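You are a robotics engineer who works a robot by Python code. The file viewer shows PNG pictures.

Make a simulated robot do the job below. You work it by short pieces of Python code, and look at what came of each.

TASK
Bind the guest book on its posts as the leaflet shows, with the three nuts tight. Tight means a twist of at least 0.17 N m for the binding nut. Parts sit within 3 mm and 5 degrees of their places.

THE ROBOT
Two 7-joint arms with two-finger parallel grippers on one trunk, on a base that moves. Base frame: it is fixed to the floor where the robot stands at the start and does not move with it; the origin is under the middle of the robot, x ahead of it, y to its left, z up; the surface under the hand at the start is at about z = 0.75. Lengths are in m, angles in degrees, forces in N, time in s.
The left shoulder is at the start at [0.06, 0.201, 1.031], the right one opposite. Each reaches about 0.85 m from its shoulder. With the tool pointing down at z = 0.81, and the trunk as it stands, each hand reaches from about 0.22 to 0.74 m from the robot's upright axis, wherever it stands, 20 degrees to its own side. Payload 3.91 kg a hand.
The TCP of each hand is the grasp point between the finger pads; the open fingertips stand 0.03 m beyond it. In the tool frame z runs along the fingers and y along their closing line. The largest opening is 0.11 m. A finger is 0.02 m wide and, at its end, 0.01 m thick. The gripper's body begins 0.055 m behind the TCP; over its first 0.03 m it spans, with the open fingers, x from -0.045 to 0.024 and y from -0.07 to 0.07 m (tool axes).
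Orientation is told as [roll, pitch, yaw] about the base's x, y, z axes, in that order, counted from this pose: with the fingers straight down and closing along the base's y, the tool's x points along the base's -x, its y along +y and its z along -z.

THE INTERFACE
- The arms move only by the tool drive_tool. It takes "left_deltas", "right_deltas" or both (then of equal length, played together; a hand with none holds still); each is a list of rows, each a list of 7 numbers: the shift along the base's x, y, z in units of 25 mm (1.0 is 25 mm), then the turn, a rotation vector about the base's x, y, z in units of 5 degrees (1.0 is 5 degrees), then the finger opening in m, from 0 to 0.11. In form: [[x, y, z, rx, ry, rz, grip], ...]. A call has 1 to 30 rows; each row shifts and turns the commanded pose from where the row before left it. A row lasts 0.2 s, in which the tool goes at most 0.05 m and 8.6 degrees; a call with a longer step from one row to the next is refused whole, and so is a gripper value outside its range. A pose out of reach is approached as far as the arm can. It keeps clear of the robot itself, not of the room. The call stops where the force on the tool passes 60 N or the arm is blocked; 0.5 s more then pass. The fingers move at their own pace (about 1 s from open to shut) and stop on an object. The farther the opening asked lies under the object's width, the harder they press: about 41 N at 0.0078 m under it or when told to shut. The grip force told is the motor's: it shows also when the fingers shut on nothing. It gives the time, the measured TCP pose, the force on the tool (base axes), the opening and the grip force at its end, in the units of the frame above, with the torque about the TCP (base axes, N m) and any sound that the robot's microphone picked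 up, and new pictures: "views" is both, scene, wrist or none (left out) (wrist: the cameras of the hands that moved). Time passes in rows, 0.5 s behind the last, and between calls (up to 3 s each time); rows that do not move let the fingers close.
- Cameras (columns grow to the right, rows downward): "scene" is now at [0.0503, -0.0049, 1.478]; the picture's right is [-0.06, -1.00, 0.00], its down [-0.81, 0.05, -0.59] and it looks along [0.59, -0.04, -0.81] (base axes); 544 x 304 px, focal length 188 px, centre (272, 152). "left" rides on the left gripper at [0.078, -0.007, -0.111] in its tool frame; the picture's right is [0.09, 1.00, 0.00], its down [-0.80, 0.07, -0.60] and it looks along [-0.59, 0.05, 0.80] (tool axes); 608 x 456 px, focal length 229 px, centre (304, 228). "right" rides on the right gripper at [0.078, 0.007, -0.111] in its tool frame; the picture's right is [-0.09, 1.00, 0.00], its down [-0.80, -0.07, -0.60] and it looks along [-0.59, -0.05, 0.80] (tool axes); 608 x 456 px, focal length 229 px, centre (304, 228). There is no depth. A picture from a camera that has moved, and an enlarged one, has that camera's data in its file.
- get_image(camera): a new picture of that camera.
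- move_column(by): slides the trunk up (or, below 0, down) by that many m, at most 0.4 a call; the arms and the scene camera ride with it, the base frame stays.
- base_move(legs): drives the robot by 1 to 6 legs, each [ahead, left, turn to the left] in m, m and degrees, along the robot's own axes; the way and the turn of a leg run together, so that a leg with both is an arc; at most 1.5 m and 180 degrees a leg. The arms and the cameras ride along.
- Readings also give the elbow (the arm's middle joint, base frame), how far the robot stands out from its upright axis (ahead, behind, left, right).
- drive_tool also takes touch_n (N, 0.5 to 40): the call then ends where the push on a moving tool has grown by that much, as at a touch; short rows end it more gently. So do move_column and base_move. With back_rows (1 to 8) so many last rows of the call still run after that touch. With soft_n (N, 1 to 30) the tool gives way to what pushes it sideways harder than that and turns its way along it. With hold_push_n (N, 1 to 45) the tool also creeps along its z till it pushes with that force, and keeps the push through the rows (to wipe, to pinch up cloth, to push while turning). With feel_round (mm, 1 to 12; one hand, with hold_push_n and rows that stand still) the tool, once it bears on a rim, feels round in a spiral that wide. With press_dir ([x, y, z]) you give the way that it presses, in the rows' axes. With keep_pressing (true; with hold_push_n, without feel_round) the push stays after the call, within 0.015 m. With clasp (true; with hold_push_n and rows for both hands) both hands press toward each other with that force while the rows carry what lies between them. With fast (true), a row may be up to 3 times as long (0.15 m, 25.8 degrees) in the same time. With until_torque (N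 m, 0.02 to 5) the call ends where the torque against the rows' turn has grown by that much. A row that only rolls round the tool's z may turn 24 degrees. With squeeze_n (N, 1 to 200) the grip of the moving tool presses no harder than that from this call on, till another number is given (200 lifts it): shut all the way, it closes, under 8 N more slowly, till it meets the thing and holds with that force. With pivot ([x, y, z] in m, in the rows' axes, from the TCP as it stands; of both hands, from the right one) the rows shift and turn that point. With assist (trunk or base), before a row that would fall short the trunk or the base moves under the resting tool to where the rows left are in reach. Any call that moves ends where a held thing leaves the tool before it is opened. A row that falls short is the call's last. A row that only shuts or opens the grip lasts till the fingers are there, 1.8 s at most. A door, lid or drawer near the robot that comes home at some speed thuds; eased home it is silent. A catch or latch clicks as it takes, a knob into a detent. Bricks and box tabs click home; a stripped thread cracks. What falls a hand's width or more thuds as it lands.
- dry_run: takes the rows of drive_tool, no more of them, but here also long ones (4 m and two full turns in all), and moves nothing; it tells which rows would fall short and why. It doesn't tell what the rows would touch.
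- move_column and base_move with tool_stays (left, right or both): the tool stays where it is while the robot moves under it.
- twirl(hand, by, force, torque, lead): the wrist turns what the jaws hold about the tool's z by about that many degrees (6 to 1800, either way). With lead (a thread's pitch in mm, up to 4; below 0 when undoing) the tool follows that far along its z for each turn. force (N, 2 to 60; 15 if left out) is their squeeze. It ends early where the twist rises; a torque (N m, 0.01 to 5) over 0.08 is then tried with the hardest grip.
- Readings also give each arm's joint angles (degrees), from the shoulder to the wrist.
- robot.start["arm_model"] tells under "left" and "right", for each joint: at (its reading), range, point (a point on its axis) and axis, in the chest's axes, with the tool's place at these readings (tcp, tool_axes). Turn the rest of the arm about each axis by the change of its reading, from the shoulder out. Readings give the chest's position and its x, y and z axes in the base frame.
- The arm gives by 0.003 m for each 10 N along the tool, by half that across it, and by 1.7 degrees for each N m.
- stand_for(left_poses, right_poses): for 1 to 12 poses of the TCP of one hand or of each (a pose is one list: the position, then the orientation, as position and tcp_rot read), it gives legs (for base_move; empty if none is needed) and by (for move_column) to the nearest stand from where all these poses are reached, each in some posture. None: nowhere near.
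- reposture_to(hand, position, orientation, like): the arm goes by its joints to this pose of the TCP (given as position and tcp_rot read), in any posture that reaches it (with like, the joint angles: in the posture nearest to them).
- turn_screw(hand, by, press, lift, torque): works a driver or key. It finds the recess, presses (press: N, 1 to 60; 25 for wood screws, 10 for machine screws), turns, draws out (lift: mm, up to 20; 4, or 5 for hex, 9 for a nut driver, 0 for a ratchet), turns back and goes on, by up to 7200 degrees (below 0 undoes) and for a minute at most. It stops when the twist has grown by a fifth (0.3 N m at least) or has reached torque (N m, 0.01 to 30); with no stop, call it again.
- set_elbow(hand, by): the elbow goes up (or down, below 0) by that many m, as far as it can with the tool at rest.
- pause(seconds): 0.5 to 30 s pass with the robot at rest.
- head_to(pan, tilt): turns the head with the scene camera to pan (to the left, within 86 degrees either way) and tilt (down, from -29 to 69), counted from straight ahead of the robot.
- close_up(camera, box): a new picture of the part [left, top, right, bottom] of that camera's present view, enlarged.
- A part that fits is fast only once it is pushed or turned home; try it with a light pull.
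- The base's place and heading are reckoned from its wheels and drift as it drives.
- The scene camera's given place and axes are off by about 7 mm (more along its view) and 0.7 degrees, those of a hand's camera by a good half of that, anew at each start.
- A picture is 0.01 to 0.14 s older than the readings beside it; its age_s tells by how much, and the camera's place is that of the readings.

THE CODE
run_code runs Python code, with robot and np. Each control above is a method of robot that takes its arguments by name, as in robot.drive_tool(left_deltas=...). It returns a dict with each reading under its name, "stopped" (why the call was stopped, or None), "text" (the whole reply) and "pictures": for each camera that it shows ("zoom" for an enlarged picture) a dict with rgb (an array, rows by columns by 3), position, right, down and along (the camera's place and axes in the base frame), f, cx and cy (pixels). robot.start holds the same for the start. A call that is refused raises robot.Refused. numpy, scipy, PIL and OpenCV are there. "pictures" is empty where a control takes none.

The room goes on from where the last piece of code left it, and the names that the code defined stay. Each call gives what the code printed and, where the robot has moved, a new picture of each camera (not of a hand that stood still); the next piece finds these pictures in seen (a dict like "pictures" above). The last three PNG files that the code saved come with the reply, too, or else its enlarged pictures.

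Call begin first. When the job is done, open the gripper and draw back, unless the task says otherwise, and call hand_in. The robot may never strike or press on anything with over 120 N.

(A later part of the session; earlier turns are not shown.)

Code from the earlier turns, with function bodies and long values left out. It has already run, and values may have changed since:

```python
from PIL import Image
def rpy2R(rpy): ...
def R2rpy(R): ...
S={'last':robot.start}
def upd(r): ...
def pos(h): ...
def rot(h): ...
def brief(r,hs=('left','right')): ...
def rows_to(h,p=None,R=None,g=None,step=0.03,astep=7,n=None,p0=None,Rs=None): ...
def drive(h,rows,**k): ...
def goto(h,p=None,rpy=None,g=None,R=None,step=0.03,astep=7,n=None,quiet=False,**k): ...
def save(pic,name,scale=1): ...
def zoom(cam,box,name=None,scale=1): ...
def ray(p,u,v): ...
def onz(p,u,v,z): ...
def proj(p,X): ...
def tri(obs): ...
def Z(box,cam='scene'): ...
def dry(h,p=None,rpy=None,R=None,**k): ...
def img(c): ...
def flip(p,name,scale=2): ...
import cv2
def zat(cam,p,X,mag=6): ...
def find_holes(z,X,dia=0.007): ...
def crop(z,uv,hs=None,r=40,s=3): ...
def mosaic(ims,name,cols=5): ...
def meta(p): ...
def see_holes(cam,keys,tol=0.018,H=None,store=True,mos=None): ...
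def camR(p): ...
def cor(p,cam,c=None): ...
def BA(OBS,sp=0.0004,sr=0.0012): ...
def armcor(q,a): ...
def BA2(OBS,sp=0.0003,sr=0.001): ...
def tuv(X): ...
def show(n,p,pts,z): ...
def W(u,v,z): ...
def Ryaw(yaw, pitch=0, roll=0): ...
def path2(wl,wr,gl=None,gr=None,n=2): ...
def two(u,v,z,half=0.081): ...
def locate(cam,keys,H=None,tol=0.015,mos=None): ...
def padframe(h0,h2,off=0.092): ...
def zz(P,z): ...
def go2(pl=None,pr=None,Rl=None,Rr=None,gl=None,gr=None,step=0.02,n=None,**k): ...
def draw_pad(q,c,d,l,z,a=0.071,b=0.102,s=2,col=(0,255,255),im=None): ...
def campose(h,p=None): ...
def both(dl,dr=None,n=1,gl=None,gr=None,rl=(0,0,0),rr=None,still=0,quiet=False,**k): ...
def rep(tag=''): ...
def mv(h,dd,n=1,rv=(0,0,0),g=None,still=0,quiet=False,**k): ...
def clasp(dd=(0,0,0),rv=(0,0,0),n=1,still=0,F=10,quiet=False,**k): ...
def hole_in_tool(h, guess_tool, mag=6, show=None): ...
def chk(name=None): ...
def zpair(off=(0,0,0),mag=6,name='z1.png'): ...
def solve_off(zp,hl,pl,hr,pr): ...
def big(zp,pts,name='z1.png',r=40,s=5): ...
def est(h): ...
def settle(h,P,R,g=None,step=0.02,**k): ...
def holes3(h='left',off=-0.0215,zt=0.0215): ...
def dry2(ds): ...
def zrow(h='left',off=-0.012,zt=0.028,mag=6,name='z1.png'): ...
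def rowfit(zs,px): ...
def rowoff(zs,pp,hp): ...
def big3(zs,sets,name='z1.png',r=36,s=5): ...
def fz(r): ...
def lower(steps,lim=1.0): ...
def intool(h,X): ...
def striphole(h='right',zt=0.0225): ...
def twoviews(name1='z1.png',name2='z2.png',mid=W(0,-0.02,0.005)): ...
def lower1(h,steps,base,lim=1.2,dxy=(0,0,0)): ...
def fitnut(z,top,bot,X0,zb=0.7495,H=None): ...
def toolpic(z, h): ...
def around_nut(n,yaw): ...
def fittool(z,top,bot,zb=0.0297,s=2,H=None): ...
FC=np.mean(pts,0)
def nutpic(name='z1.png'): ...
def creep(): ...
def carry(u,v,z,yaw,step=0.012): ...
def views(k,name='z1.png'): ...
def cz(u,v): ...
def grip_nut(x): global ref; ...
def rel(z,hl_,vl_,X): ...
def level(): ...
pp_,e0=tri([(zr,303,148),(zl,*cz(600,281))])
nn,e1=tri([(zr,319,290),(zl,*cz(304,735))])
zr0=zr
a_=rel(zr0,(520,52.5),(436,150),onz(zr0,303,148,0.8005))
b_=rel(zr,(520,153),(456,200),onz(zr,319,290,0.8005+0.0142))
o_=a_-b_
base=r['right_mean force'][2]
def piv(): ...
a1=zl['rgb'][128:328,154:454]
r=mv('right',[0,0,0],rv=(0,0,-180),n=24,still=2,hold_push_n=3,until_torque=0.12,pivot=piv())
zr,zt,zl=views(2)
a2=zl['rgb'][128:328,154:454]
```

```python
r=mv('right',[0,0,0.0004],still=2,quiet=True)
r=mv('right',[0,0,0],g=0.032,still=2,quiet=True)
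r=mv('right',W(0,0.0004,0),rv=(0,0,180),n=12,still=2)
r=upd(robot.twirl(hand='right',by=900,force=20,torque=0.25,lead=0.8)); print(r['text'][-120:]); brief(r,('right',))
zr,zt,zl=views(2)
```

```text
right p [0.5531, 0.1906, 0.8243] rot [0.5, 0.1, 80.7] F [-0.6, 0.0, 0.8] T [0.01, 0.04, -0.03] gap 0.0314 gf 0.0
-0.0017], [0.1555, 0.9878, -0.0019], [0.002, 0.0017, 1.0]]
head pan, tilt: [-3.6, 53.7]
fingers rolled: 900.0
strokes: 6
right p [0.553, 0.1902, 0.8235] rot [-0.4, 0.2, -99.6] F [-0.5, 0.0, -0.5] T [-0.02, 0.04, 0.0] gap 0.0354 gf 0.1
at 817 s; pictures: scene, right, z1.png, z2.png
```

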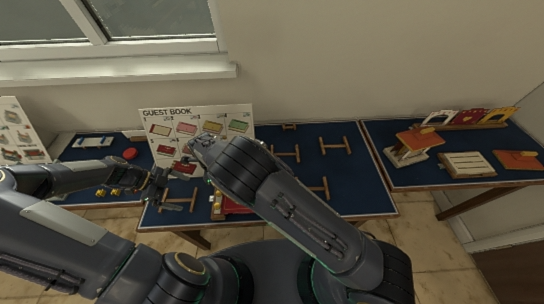

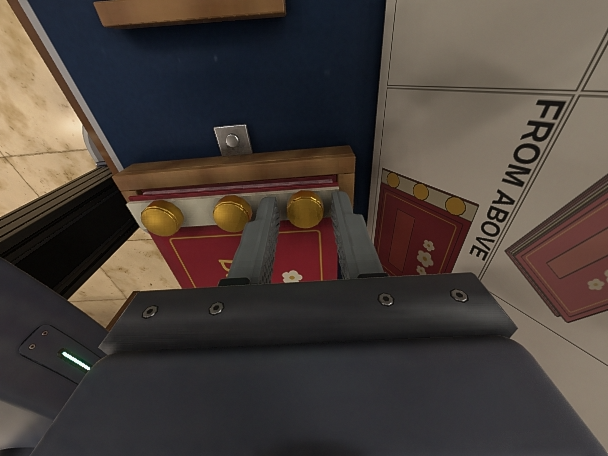

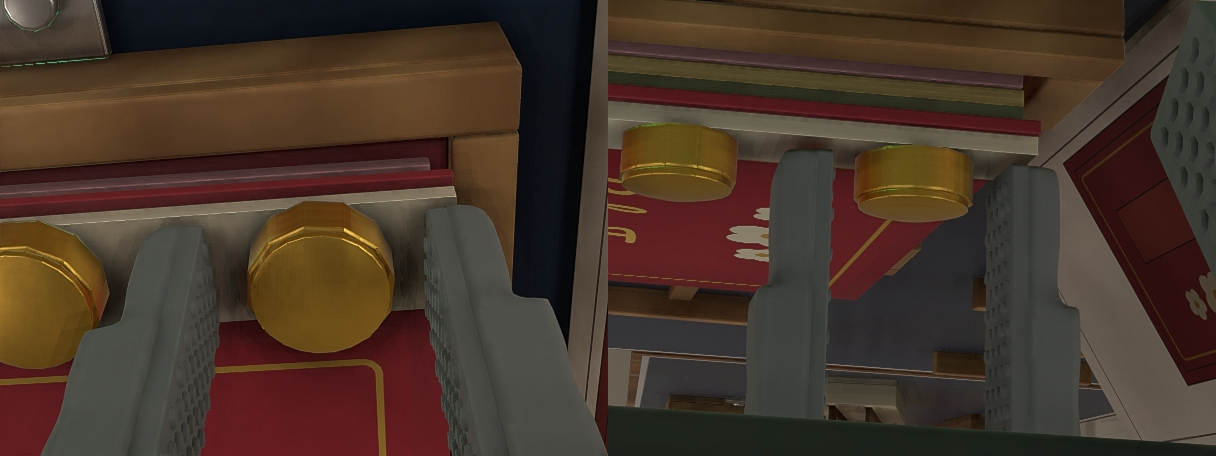

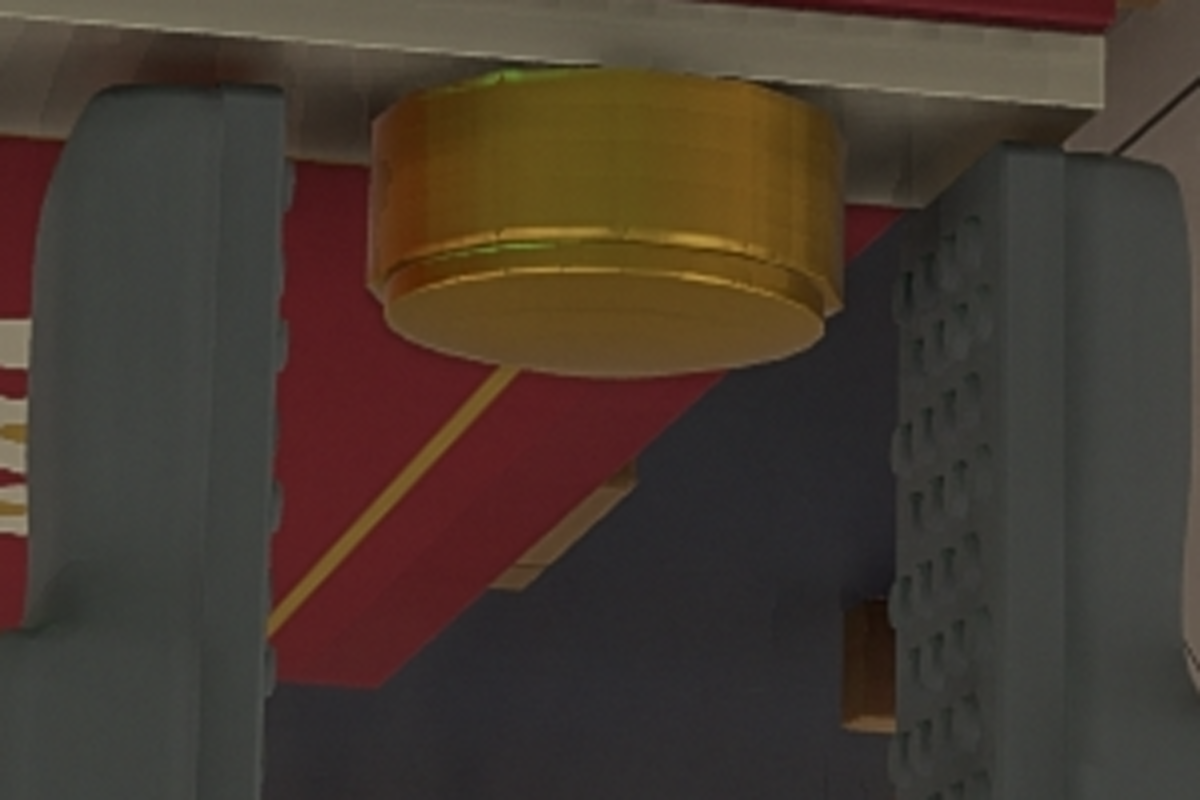

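```python
r=mv('right',[0,0,0],rv=level(),n=2,still=1,quiet=True)
r=mv('right',[0,0,0],rv=(0,0,180),n=12,still=2)
r=upd(robot.twirl(hand='right',by=540,force=20,torque=0.25,lead=0.8)); print(r['text'][-140:]); brief(r,('right',))
zr,zt,zl=views(2)
```

```text
right p [0.5553, 0.1923, 0.8236] rot [0.2, -0.1, 80.7] F [0.3, 0.4, -0.4] T [0.01, 0.0, 0.01] gap 0.0315 gf 0.1
21, 0.0016, 1.0]]
head pan, tilt: [-3.6, 53.7]
fingers rolled: 263.0
strokes: 4
stopped: the twist at the wrist rose to the torque asked for
right p [0.5529, 0.1903, 0.8232] rot [-0.1, 0.7, -6.7] F [-0.9, -0.8, 0.2] T [0.01, -0.01, -0.04] gap 0.0353 gf 0.0
STOPPED the twist at the wrist rose to the torque asked for
at 850 s; pictures: scene, right, z1.png, z2.png
```

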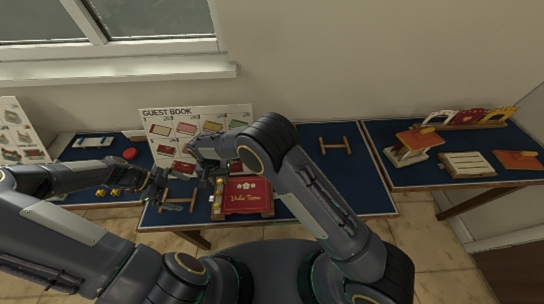

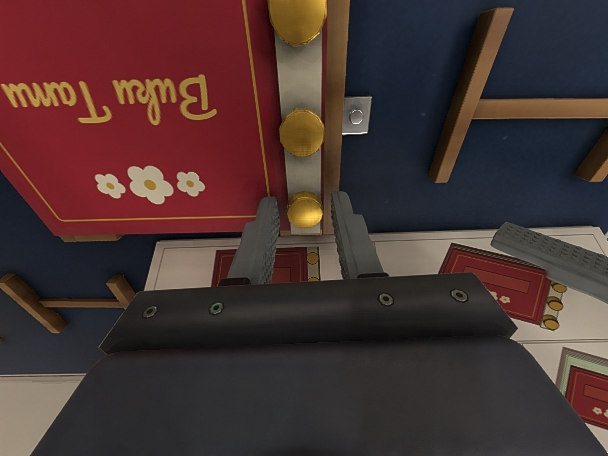

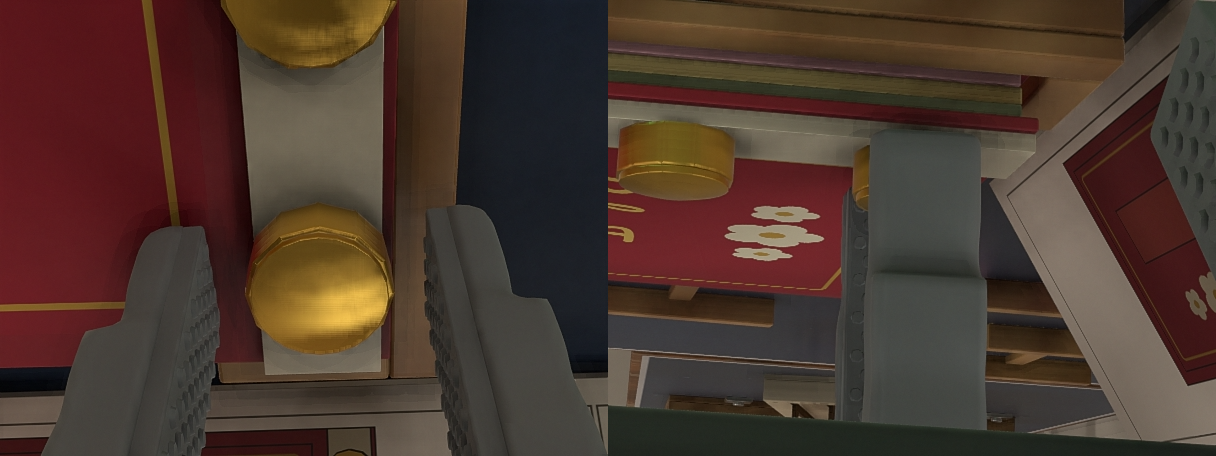

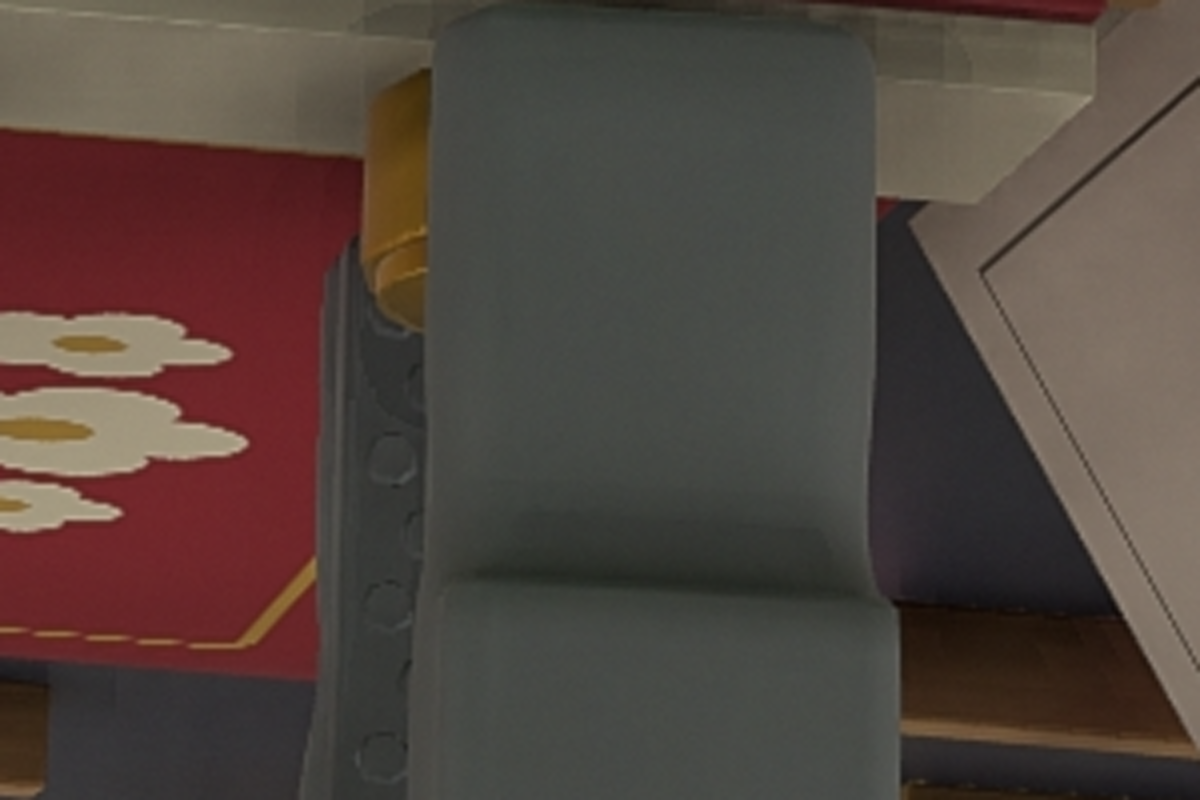

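```python
r=mv('right',[0,0,0],rv=level(),n=2,still=2,g=0.036)
zt=nutpic()
```

```text
right p [0.5527, 0.1902, 0.8227] rot [-0.1, 0.0, -6.8] F [0.0, 0.5, 0.2] T [0.0, 0.0, -0.01] gap 0.0353 gf 0.0
at 851 s; pictures: scene, z1.png
```

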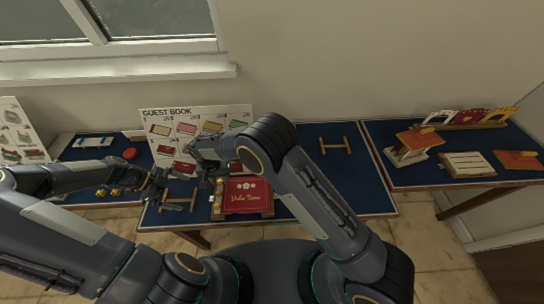

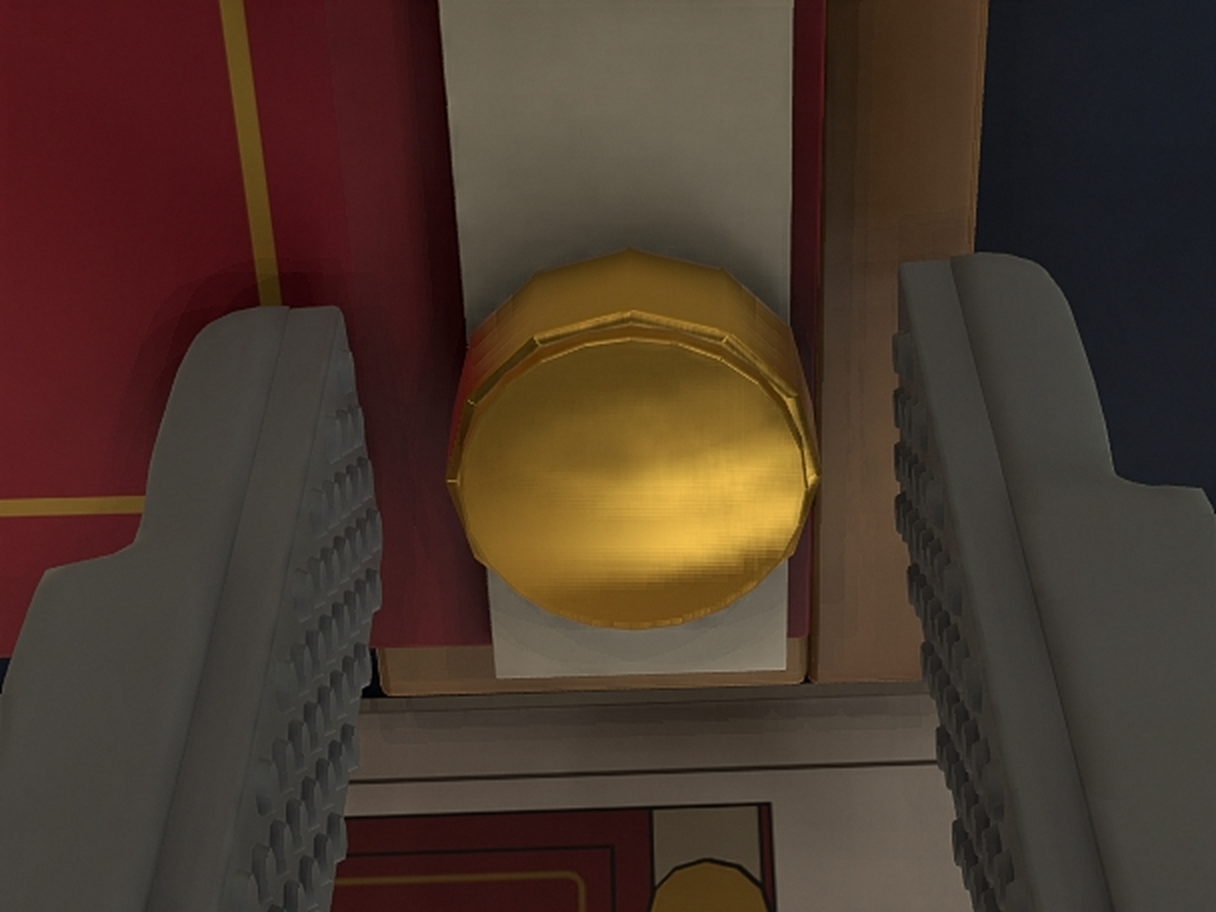

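```python
def tq(n=6):
    T=[]
    for i in range(n): r=upd(robot.pause(seconds=0.5)); T.append(r['right_torque'][2])
    return float(np.mean(T)),r
def test_tight(x,target=0.22,maxsteps=25):
    R=est('right')[1]; dd=R@np.array([x[0]-FC[0],x[1]-FC[1],0]); dd[2]=0; ph=(x[3]%30)-15; print('shift',dd*1000,ph)
    mv('right',dd,n=3,rv=(0,0,-ph),still=2,quiet=True)
    ims=[nutpic(None)['rgb']]
    t0,r=tq(8); print('open',round(t0,3))
    r=mv('right',[0,0,0],g=0.0,squeeze_n=45,still=2); t,r=tq(4); print('shut',round(t-t0,3),r['right_mean force'])
    tot=0
    for i in range(maxsteps):
        if t-t0>=target: break
        s_=0.4 if t-t0>0.12 else 0.7
        r=mv('right',[0,0,0],rv=(0,0,-s_),still=1,quiet=True); tot+=s_
        t,r=tq(5); print(round(tot,1),r['right_tcp_rot'][2],round(t-t0,3),r['right_mean force'],r['right_finger_gap'],r['stopped'])
    t,r=tq(8); print('held',round(t-t0,3)); ims.append(nutpic(None)['rgb'])
    r=mv('right',[0,0,0],g=0.036,still=2); ims.append(nutpic(None)['rgb'])
    mosaic(ims,'z1.png',2)
x=fittool(zt,[(632,312),(728,332),(797,393),(822,477),(535,339),(470,400),(447,481)],[(630,249),(724,269),(790,327),(536,273),(470,336)],zb=0.0305)
test_tight(x)
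```

```text
centre mm [-1.3229  1.718 ] R 0.0122 vertex phase 3.4 H 0.0086 rms 0.73
shift [0.9446 0.1274 0.    ] -11.574847632304913
open -0.004
right p [0.5541, 0.1918, 0.8231] rot [0.2, -0.1, 4.8] F [3.0, -0.1, -0.1] T [0.01, -0.07, -0.06] gap 0.0228 gf 40.6
shut 0.009 [2.58, 0.25, -0.18]
0.7 4.2 0.012 [0.37, 0.17, 0.1] 0.0227 None
1.4 3.5 0.006 [0.55, 0.19, 2.32] 0.0227 None
2.1 2.8 0.004 [0.62, 0.01, 2.66] 0.0226 None
2.8 1.8 -0.03 [0.2, -0.47, 2.44] 0.0226 None
3.5 1.2 -0.03 [-1.32, 2.56, 2.3] 0.0226 None
4.2 0.5 -0.048 [-0.96, 1.34, 0.0] 0.0222 None
4.9 0.0 0.032 [1.4, -0.39, -0.15] 0.0221 None
5.6 -0.5 0.054 [0.76, -0.1, 2.32] 0.0221 None
6.3 -1.4 0.062 [-0.03, -2.08, -0.28] 0.0221 None
7.0 -2.2 0.084 [-2.52, -2.74, 1.52] 0.0221 None
7.7 -2.8 0.098 [0.97, 0.07, 2.64] 0.0221 None
8.4 -3.7 0.052 [1.16, 0.28, 0.22] 0.0221 None
9.1 -4.1 0.086 [2.08, 2.28, -0.25] 0.0221 None
9.8 -5.1 0.108 [0.49, 0.08, -0.22] 0.0221 None
10.5 -5.5 0.132 [1.01, -0.05, 0.2] 0.0221 None
10.9 -5.8 0.078 [0.82, 0.02, -0.07] 0.0221 None
11.6 -6.8 0.112 [0.62, -0.32, -0.4] 0.0221 None
12.3 -7.2 0.11 [1.12, 0.3, -0.3] 0.0221 None
13.0 -8.1 0.112 [0.78, 0.11, 2.67] 0.0221 None
13.7 -8.6 0.12 [1.2, 0.29, 0.02] 0.0221 None
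14.4 -9.6 0.108 [-2.73, 0.14, 2.61] 0.0221 None
15.1 -10.1 0.104 [-2.82, -0.23, 2.68] 0.0221 None
15.8 -11.0 0.118 [1.2, -0.08, 2.79] 0.0221 None
16.5 -11.3 0.094 [-0.31, -2.37, 2.89] 0.0221 None
17.2 -12.3 0.132 [0.1, -2.52, 2.86] 0.0221 None
held 0.071
right p [0.5541, 0.1924, 0.8239] rot [0.0, -0.1, -12.2] F [-0.8, -0.1, 1.2] T [0.01, 0.0, 0.02] gap 0.0364 gf 0.1
at 941 s; pictures: scene, right, z1.png
```

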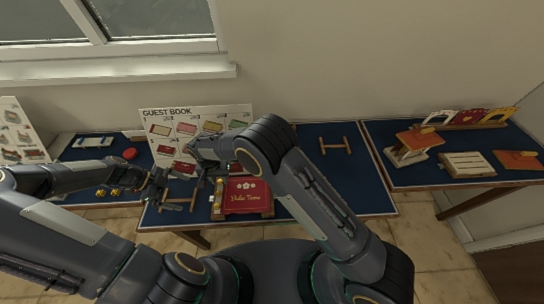

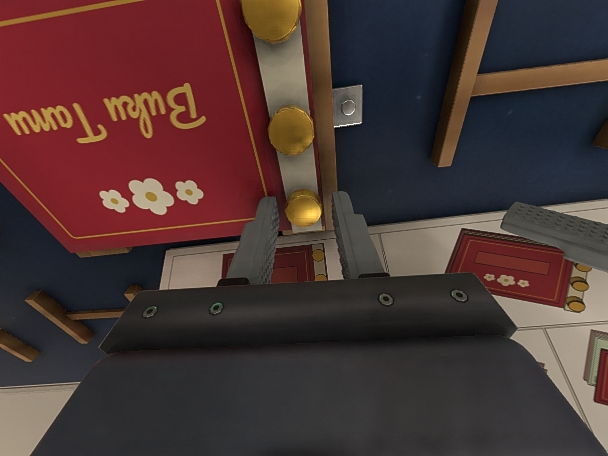

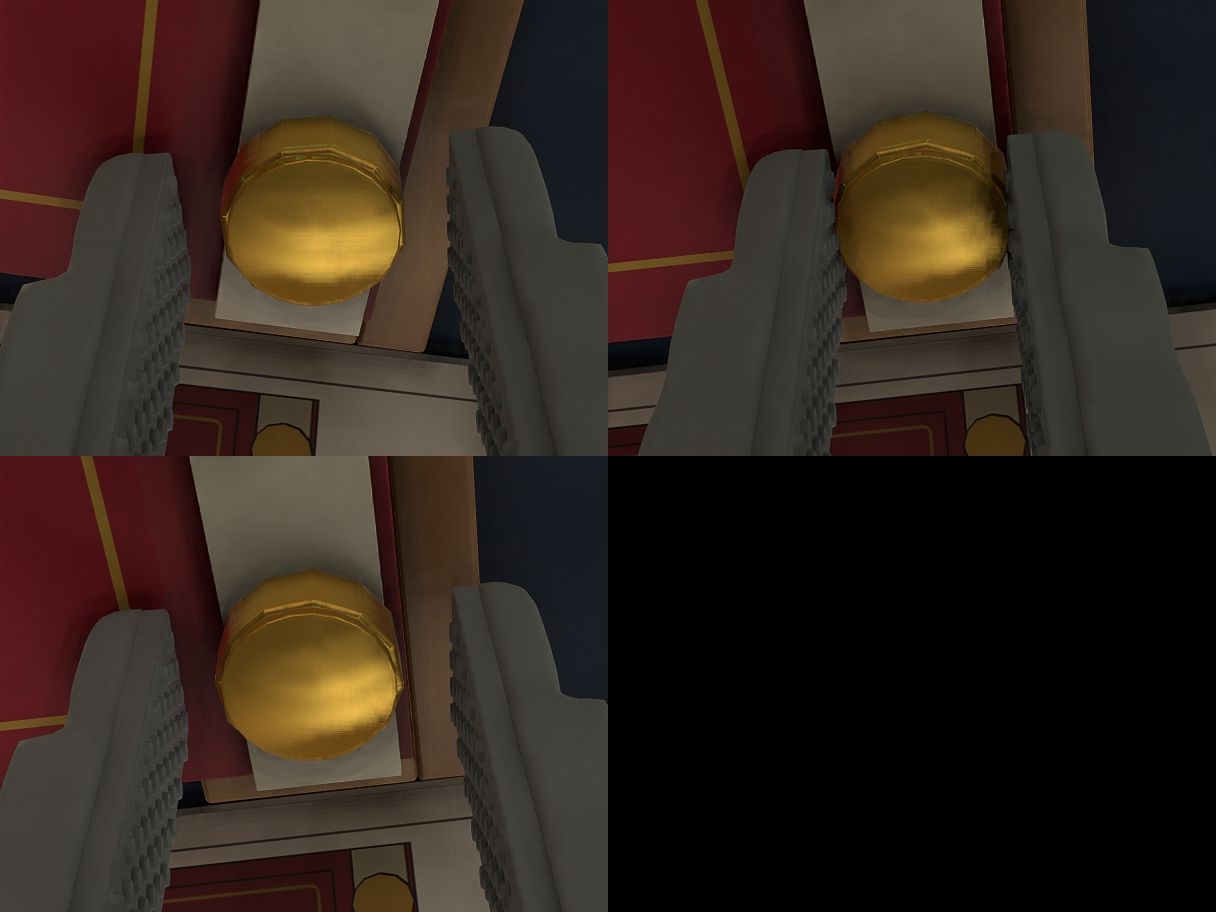

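```python
def test2(pre,T=0.24,rate=2.0,tot=30,dd=(0,0,0)):
    mv('right',dd,n=3,rv=(0,0,pre),still=2,quiet=True); y0=S['last']['right_tcp_rot'][2]
    ims=[nutpic(None)['rgb']]
    r=mv('right',[0,0,0],g=0.0,squeeze_n=200,still=1)
    r=mv('right',[0,0,0],rv=(0,0,-tot),n=int(tot/rate),until_torque=T); print('turned',round(y0-r['right_tcp_rot'][2],1))
    print([l_ for l_ in r['text'].split('\n') if any(w in l_ for w in('sound','crack','twist','stopped'))])
    ims.append(nutpic(None)['rgb'])
    r=mv('right',[0,0,0],g=0.036,still=1,quiet=True)
    y1=r['right_tcp_rot'][2]; r=mv('right',[0,0,0],rv=(0,0,y0-y1),n=4,still=2,quiet=True); print(y0,r['right_tcp_rot'][2]); ims.append(nutpic(None)['rgb'])
    mosaic(ims,'z1.png',2); return ims
ims=test2(17.0)
```

```text
right p [0.5527, 0.1929, 0.8231] rot [0.4, 0.1, 4.7] F [0.2, -0.9, -0.1] T [-0.03, 0.02, -0.02] gap 0.0238 gf 41.6
right p [0.5541, 0.1923, 0.8228] rot [0.0, -0.3, -12.2] F [0.4, 1.4, 1.1] T [0.06, -0.04, -0.18] gap 0.0222 gf 41.2
STOPPED stopped in row 10 (right hand): the torque grew by the amount asked; the commanded pose is now the measured one
turned 17.0
['stopped in row 10 (right hand): the torque grew by the amount asked; the commanded pose is now the measured one']
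4.8 4.5
at 948 s; pictures: scene, right, z1.png
```

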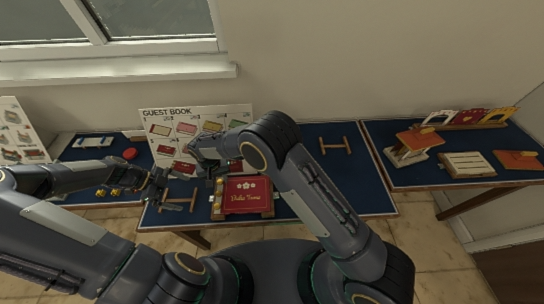

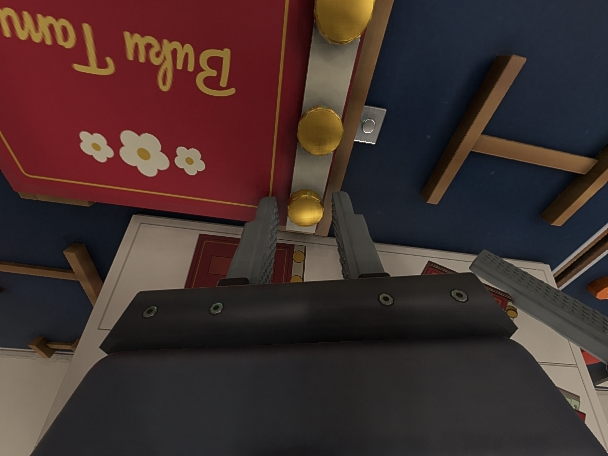

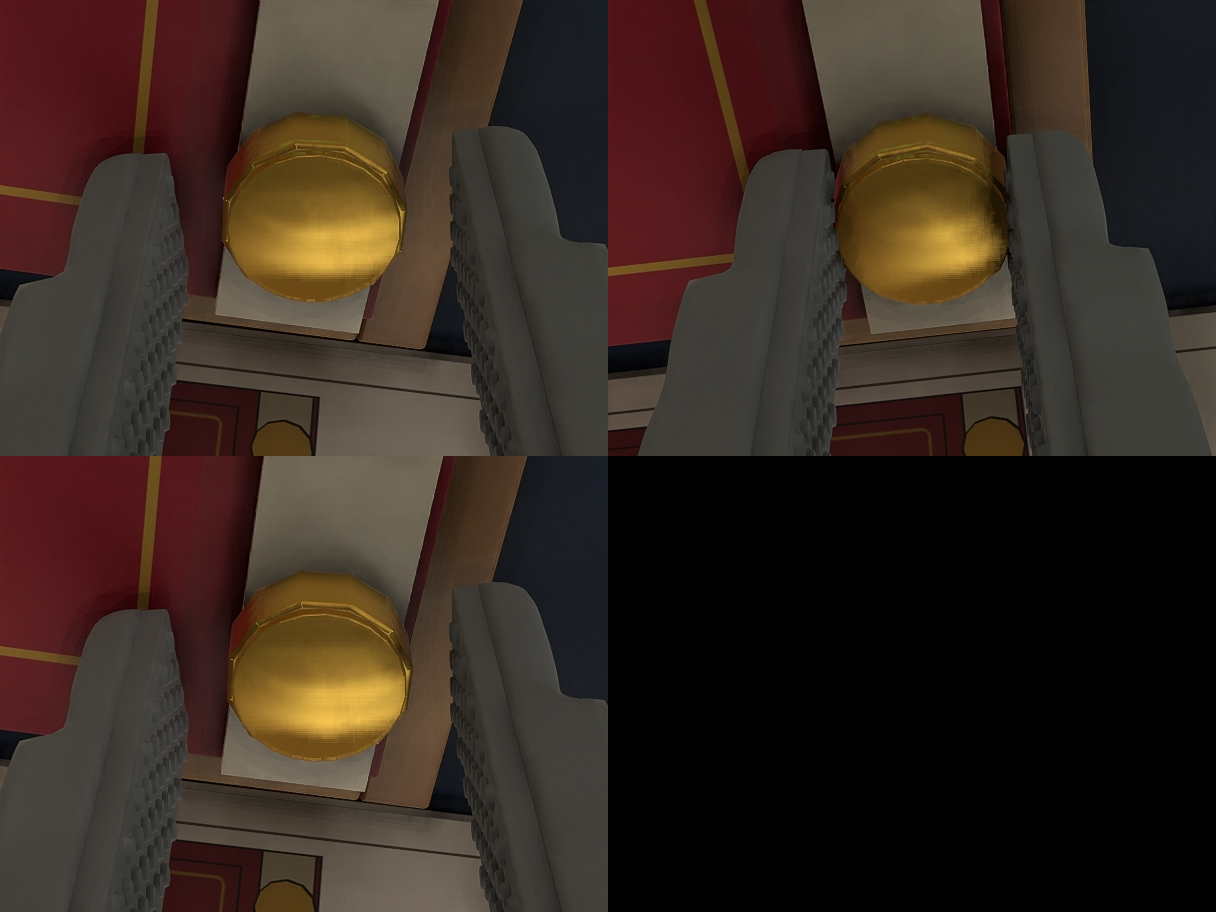

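```python
r=robot.pause(seconds=0.5)
print(r['text'])
nutpic('chk0.png')
```

```text
clock: 948.5
left_position: [0.5276, 0.3395, 0.836]
left_tcp_rot: [-0.3, -39.7, -99.0]
left_ft_force: [0.3, 0.3, 0.5]
left_mean force: [0.1, 0.31, -0.05]
left_torque: [-0.04, -0.02, 0.01]
left_finger_gap: 0.1101
left_grip_force: 0.0
left_joint angles: [52.1, 34.8, 15.4, 101.5, 7.4, 57.6, -133.3]
left_elbow: [0.3547, 0.469, 1.2383]
right_position: [0.5525, 0.1909, 0.8225]
right_tcp_rot: [0.1, 0.0, 4.4]
right_ft_force: [0.3, 0.9, -0.2]
right_mean force: [-0.06, 0.04, 0.04]
right_torque: [0.02, 0.0, 0.01]
right_finger_gap: 0.0361
right_grip_force: 0.0
right_joint angles: [-50.3, 72.3, -6.8, 69.3, -8.6, 53.6, 39.9]
right_elbow: [0.3725, 0.0137, 1.2137]
trunk travel left (down, up): [-0.476, 0.114]
robot x, y, heading: [0.1098, 0.0567, -8.9]
stands out: [0.472, 0.287, 0.537, 0.297]
chest position: [0.1131, 0.0614, 1.0313]
chest axes: [[0.9878, -0.1555, -0.0018], [0.1555, 0.9878, -0.0019], [0.0021, 0.0016, 1.0]]
head pan, tilt: [-3.6, 53.7]
at 949 s; pictures: scene, chk0.png
```

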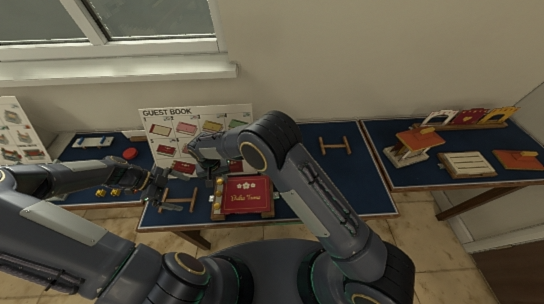

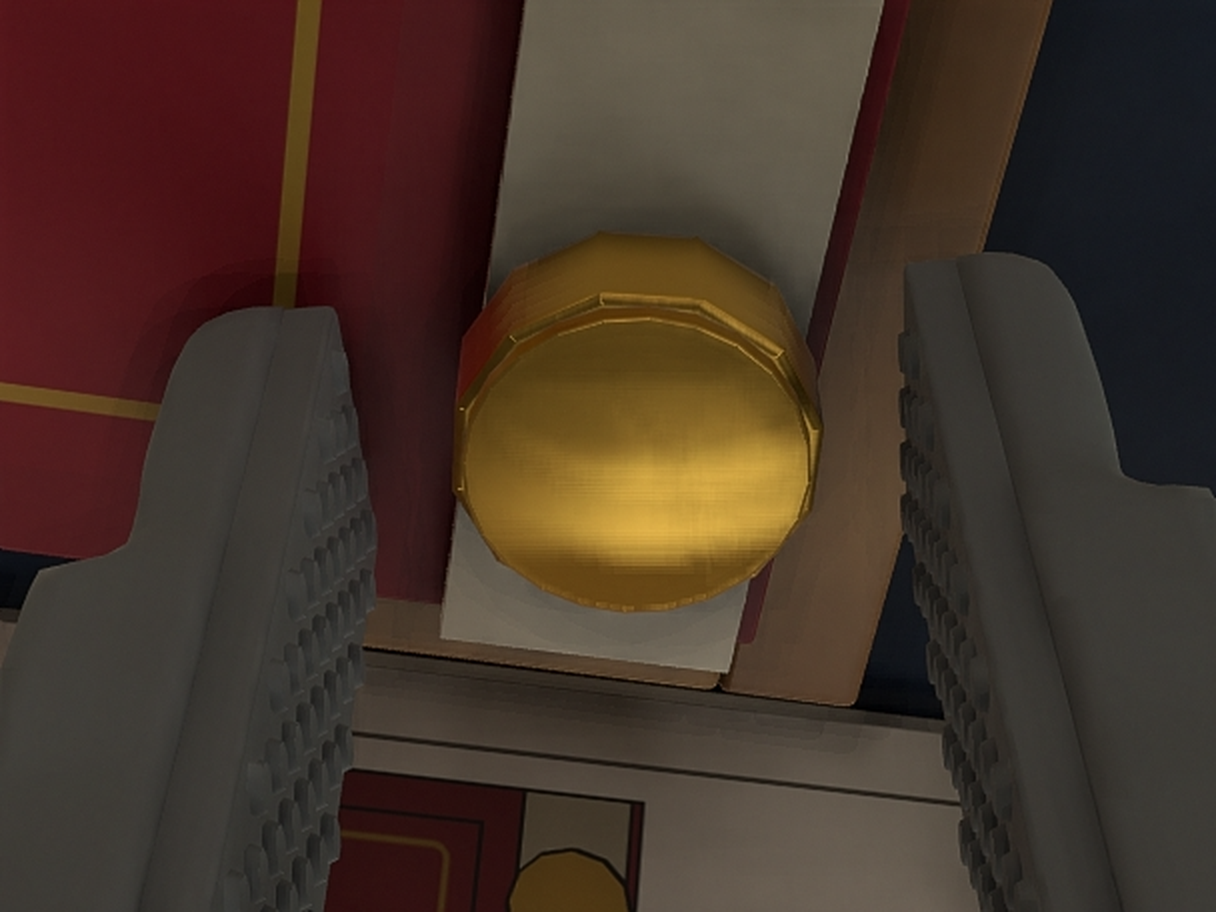

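```python
print(W(0,0,0),W(-0.05,0,0),tuv(pos('right')))
mv('right',[0,0,0.025],n=3,quiet=True)
mv('right',W(-0.05,0,0),n=4,still=1,quiet=True)
r=mv('right',[0,0,-0.012],n=3,still=2,touch_n=4)
print(tuv(pos('right')))
zt=nutpic('z1.png')
```

```text
[0. 0. 0.] [-0.0494  0.008   0.    ] [0.515  0.2767 0.8226]
right p [0.5036, 0.2017, 0.8364] rot [0.1, 0.0, 4.4] F [0.6, 0.5, 1.0] T [0.01, -0.02, 0.0] gap 0.0361 gf 0.0
[0.4649 0.2796 0.8364]
at 952 s; pictures: scene, right, z1.png
```

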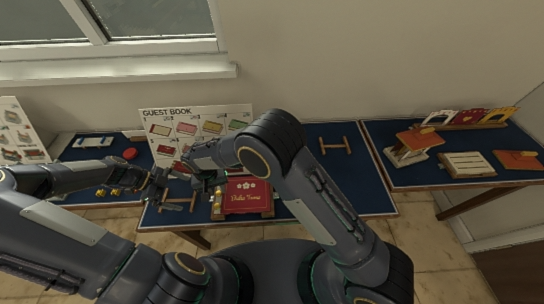

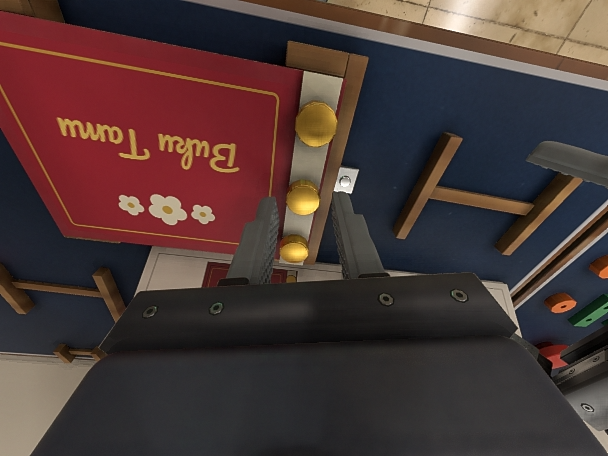

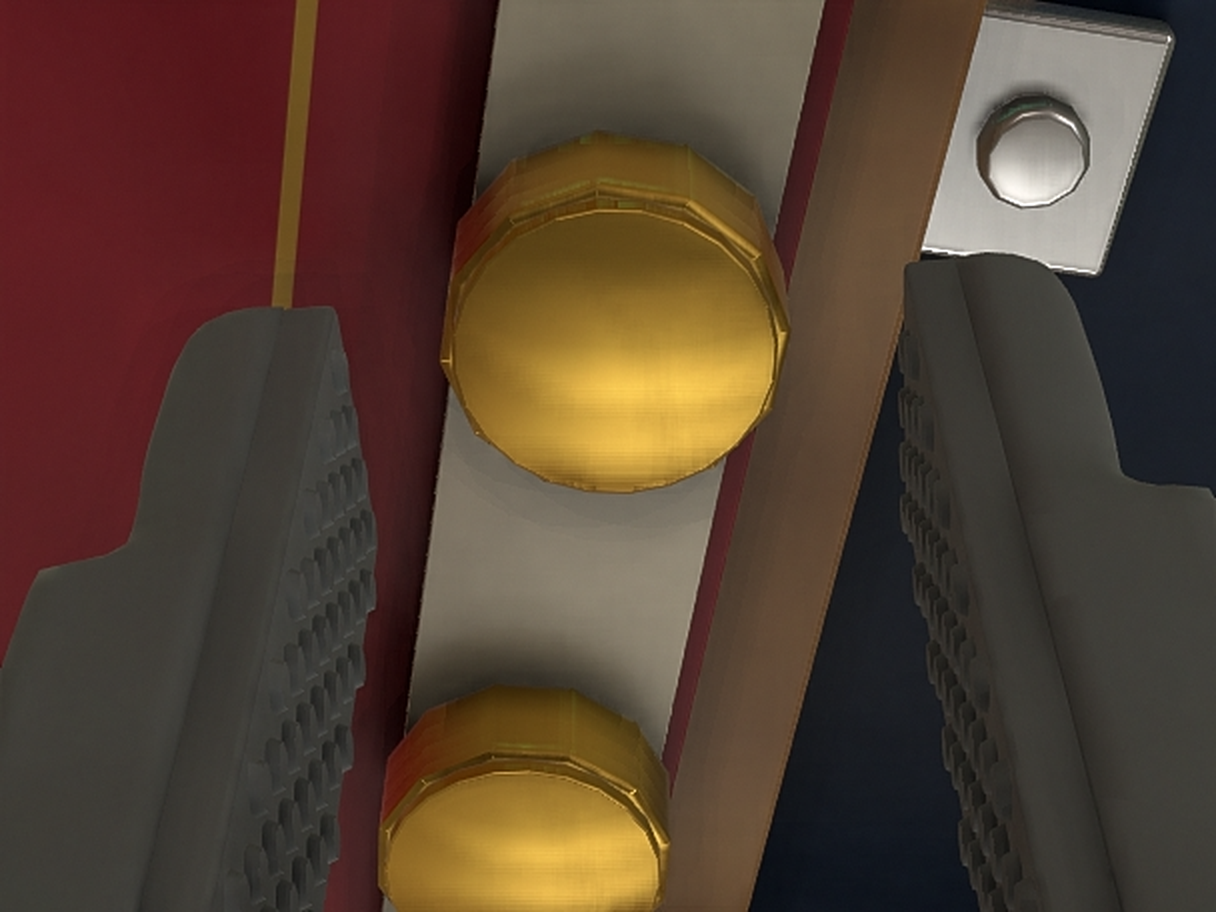

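```python
mv('right',W(0,-0.0012,0),rv=(0,0,-15),n=3,still=1,quiet=True)
r=mv('right',[0,0,-0.013],n=4,still=2,touch_n=3)
print(tuv(pos('right')))
zt=nutpic('z1.png')
```

```text
right p [0.5041, 0.1988, 0.8234] rot [-0.2, -0.1, -10.1] F [-1.3, 0.4, 0.3] T [0.0, 0.02, 0.0] gap 0.0361 gf 0.1
[0.4658 0.2768 0.8234]
at 954 s; pictures: scene, right, z1.png
```

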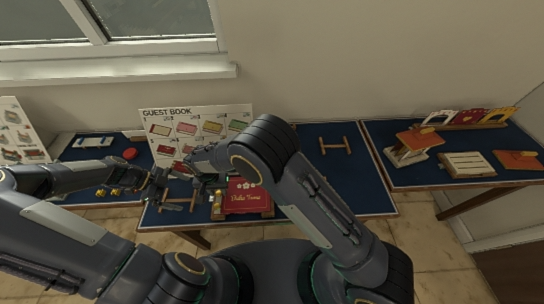

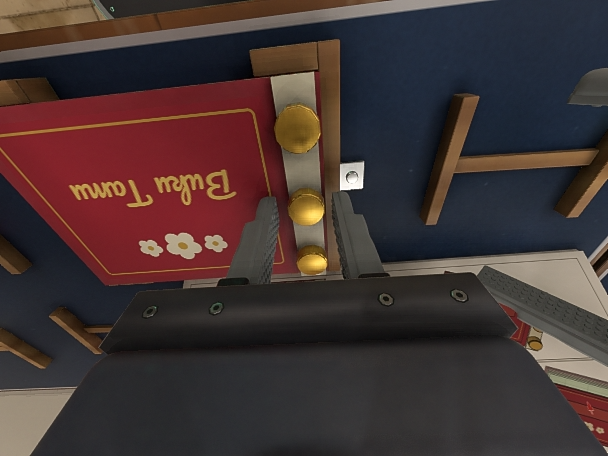

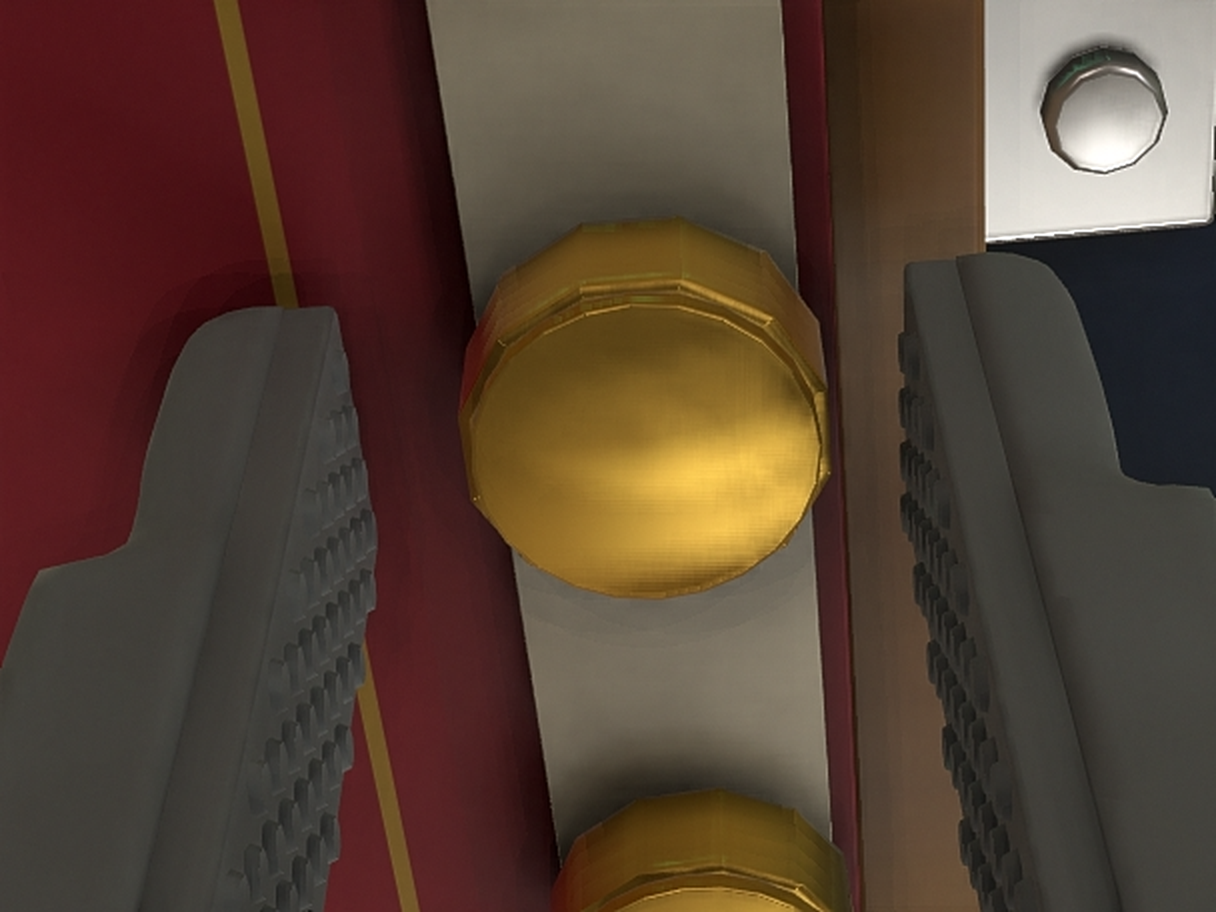

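```python
ims=test2(0.0,dd=W(-0.0003,0.0005,-0.0006))
```

```text
right p [0.5034, 0.1992, 0.8234] rot [0.3, -0.3, -10.1] F [1.0, 0.2, -0.1] T [-0.01, 0.01, 0.0] gap 0.0231 gf 41.1
right p [0.5032, 0.1991, 0.8233] rot [-0.1, -0.4, -40.1] F [-0.5, 1.0, -0.1] T [0.03, -0.09, 0.06] gap 0.022 gf 40.5
turned 30.0
[]
-10.1 -10.0
at 962 s; pictures: scene, z1.png
```

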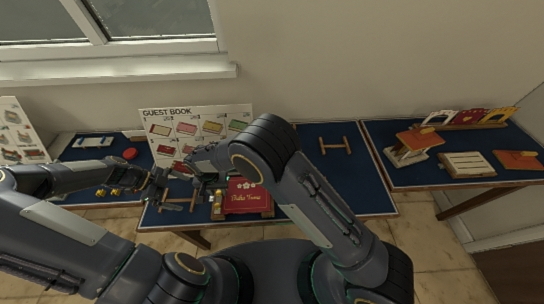

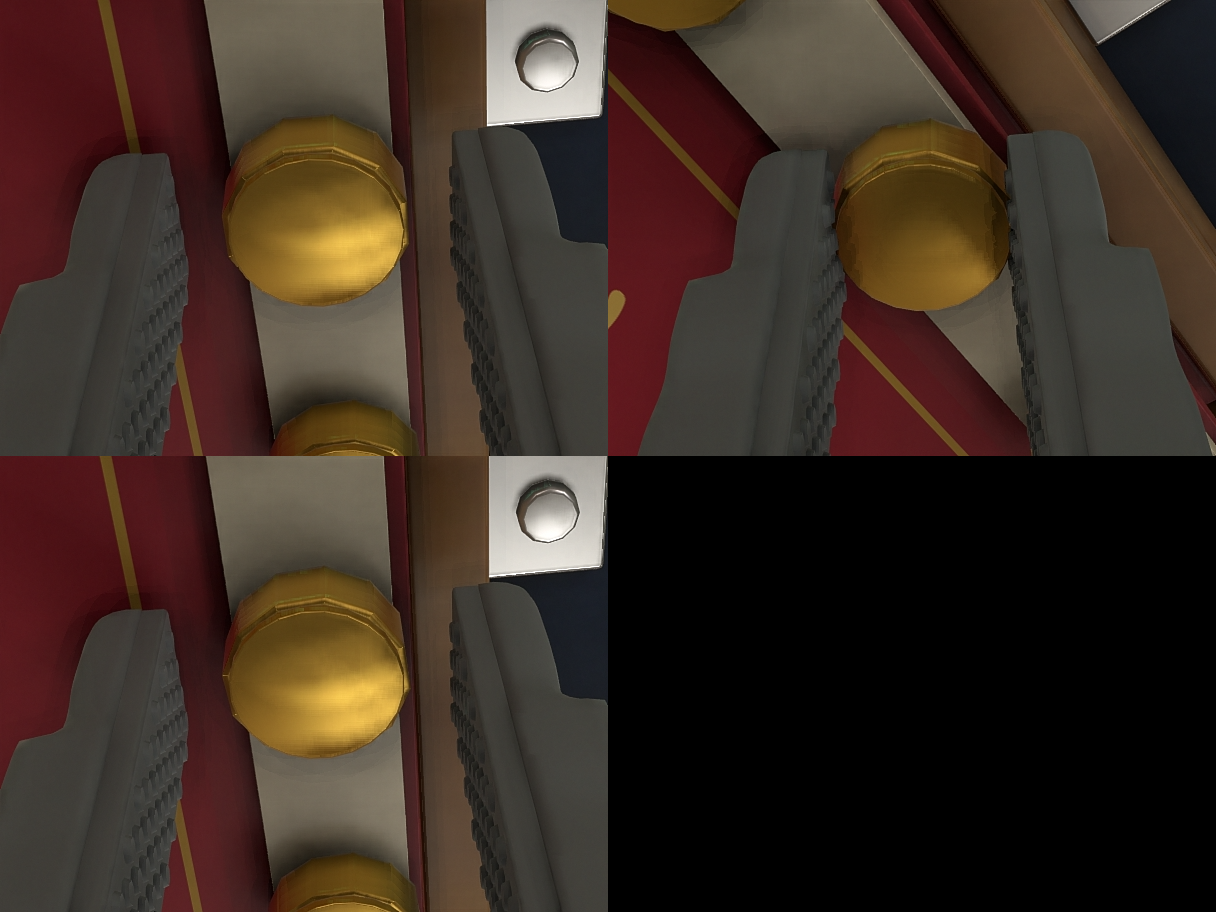

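```python
ims=test2(7.0,dd=W(0,0,-0.0003))
print(S['last']['text'][:600])
```

```text
right p [0.5043, 0.1995, 0.824] rot [-0.1, -0.3, -3.2] F [0.2, 0.5, 0.1] T [-0.03, -0.03, 0.04] gap 0.0227 gf 40.6
right p [0.5054, 0.1985, 0.8233] rot [-0.2, -0.4, -32.9] F [0.6, -1.0, 3.0] T [0.06, -0.05, 0.14] gap 0.0226 gf 40.6
turned 29.6
[]
-3.3 -3.0
clock: 969.2
left_position: [0.5276, 0.3395, 0.836]
left_tcp_rot: [-0.3, -39.7, -99.0]
left_ft_force: [0.3, -0.2, 0.4]
left_mean force: [0.13, 0.13, 0.04]
left_torque: [0.02, 0.03, 0.0]
left_finger_gap: 0.1101
left_grip_force: 0.1
left_joint angles: [52.1, 34.8, 15.4, 101.4, 7.4, 57.6, -133.3]
left_elbow: [0.3547, 0.469, 1.2383]
right_position: [0.5036, 0.1984, 0.8226]
right_tcp_rot: [0.0, -0.1, -3.0]
right_ft_force: [-0.2, 0.6, 0.2]
right_mean force: [-0.34, -0.05, 0.72]
right_torque: [0.02, -0.01, -0.01]
right_finger_gap: 0.0363
right_grip_force: 0.2
right_joint angles: [-56.0, 69.0, -8.5, 7
at 969 s; pictures: scene, right, z1.png
```

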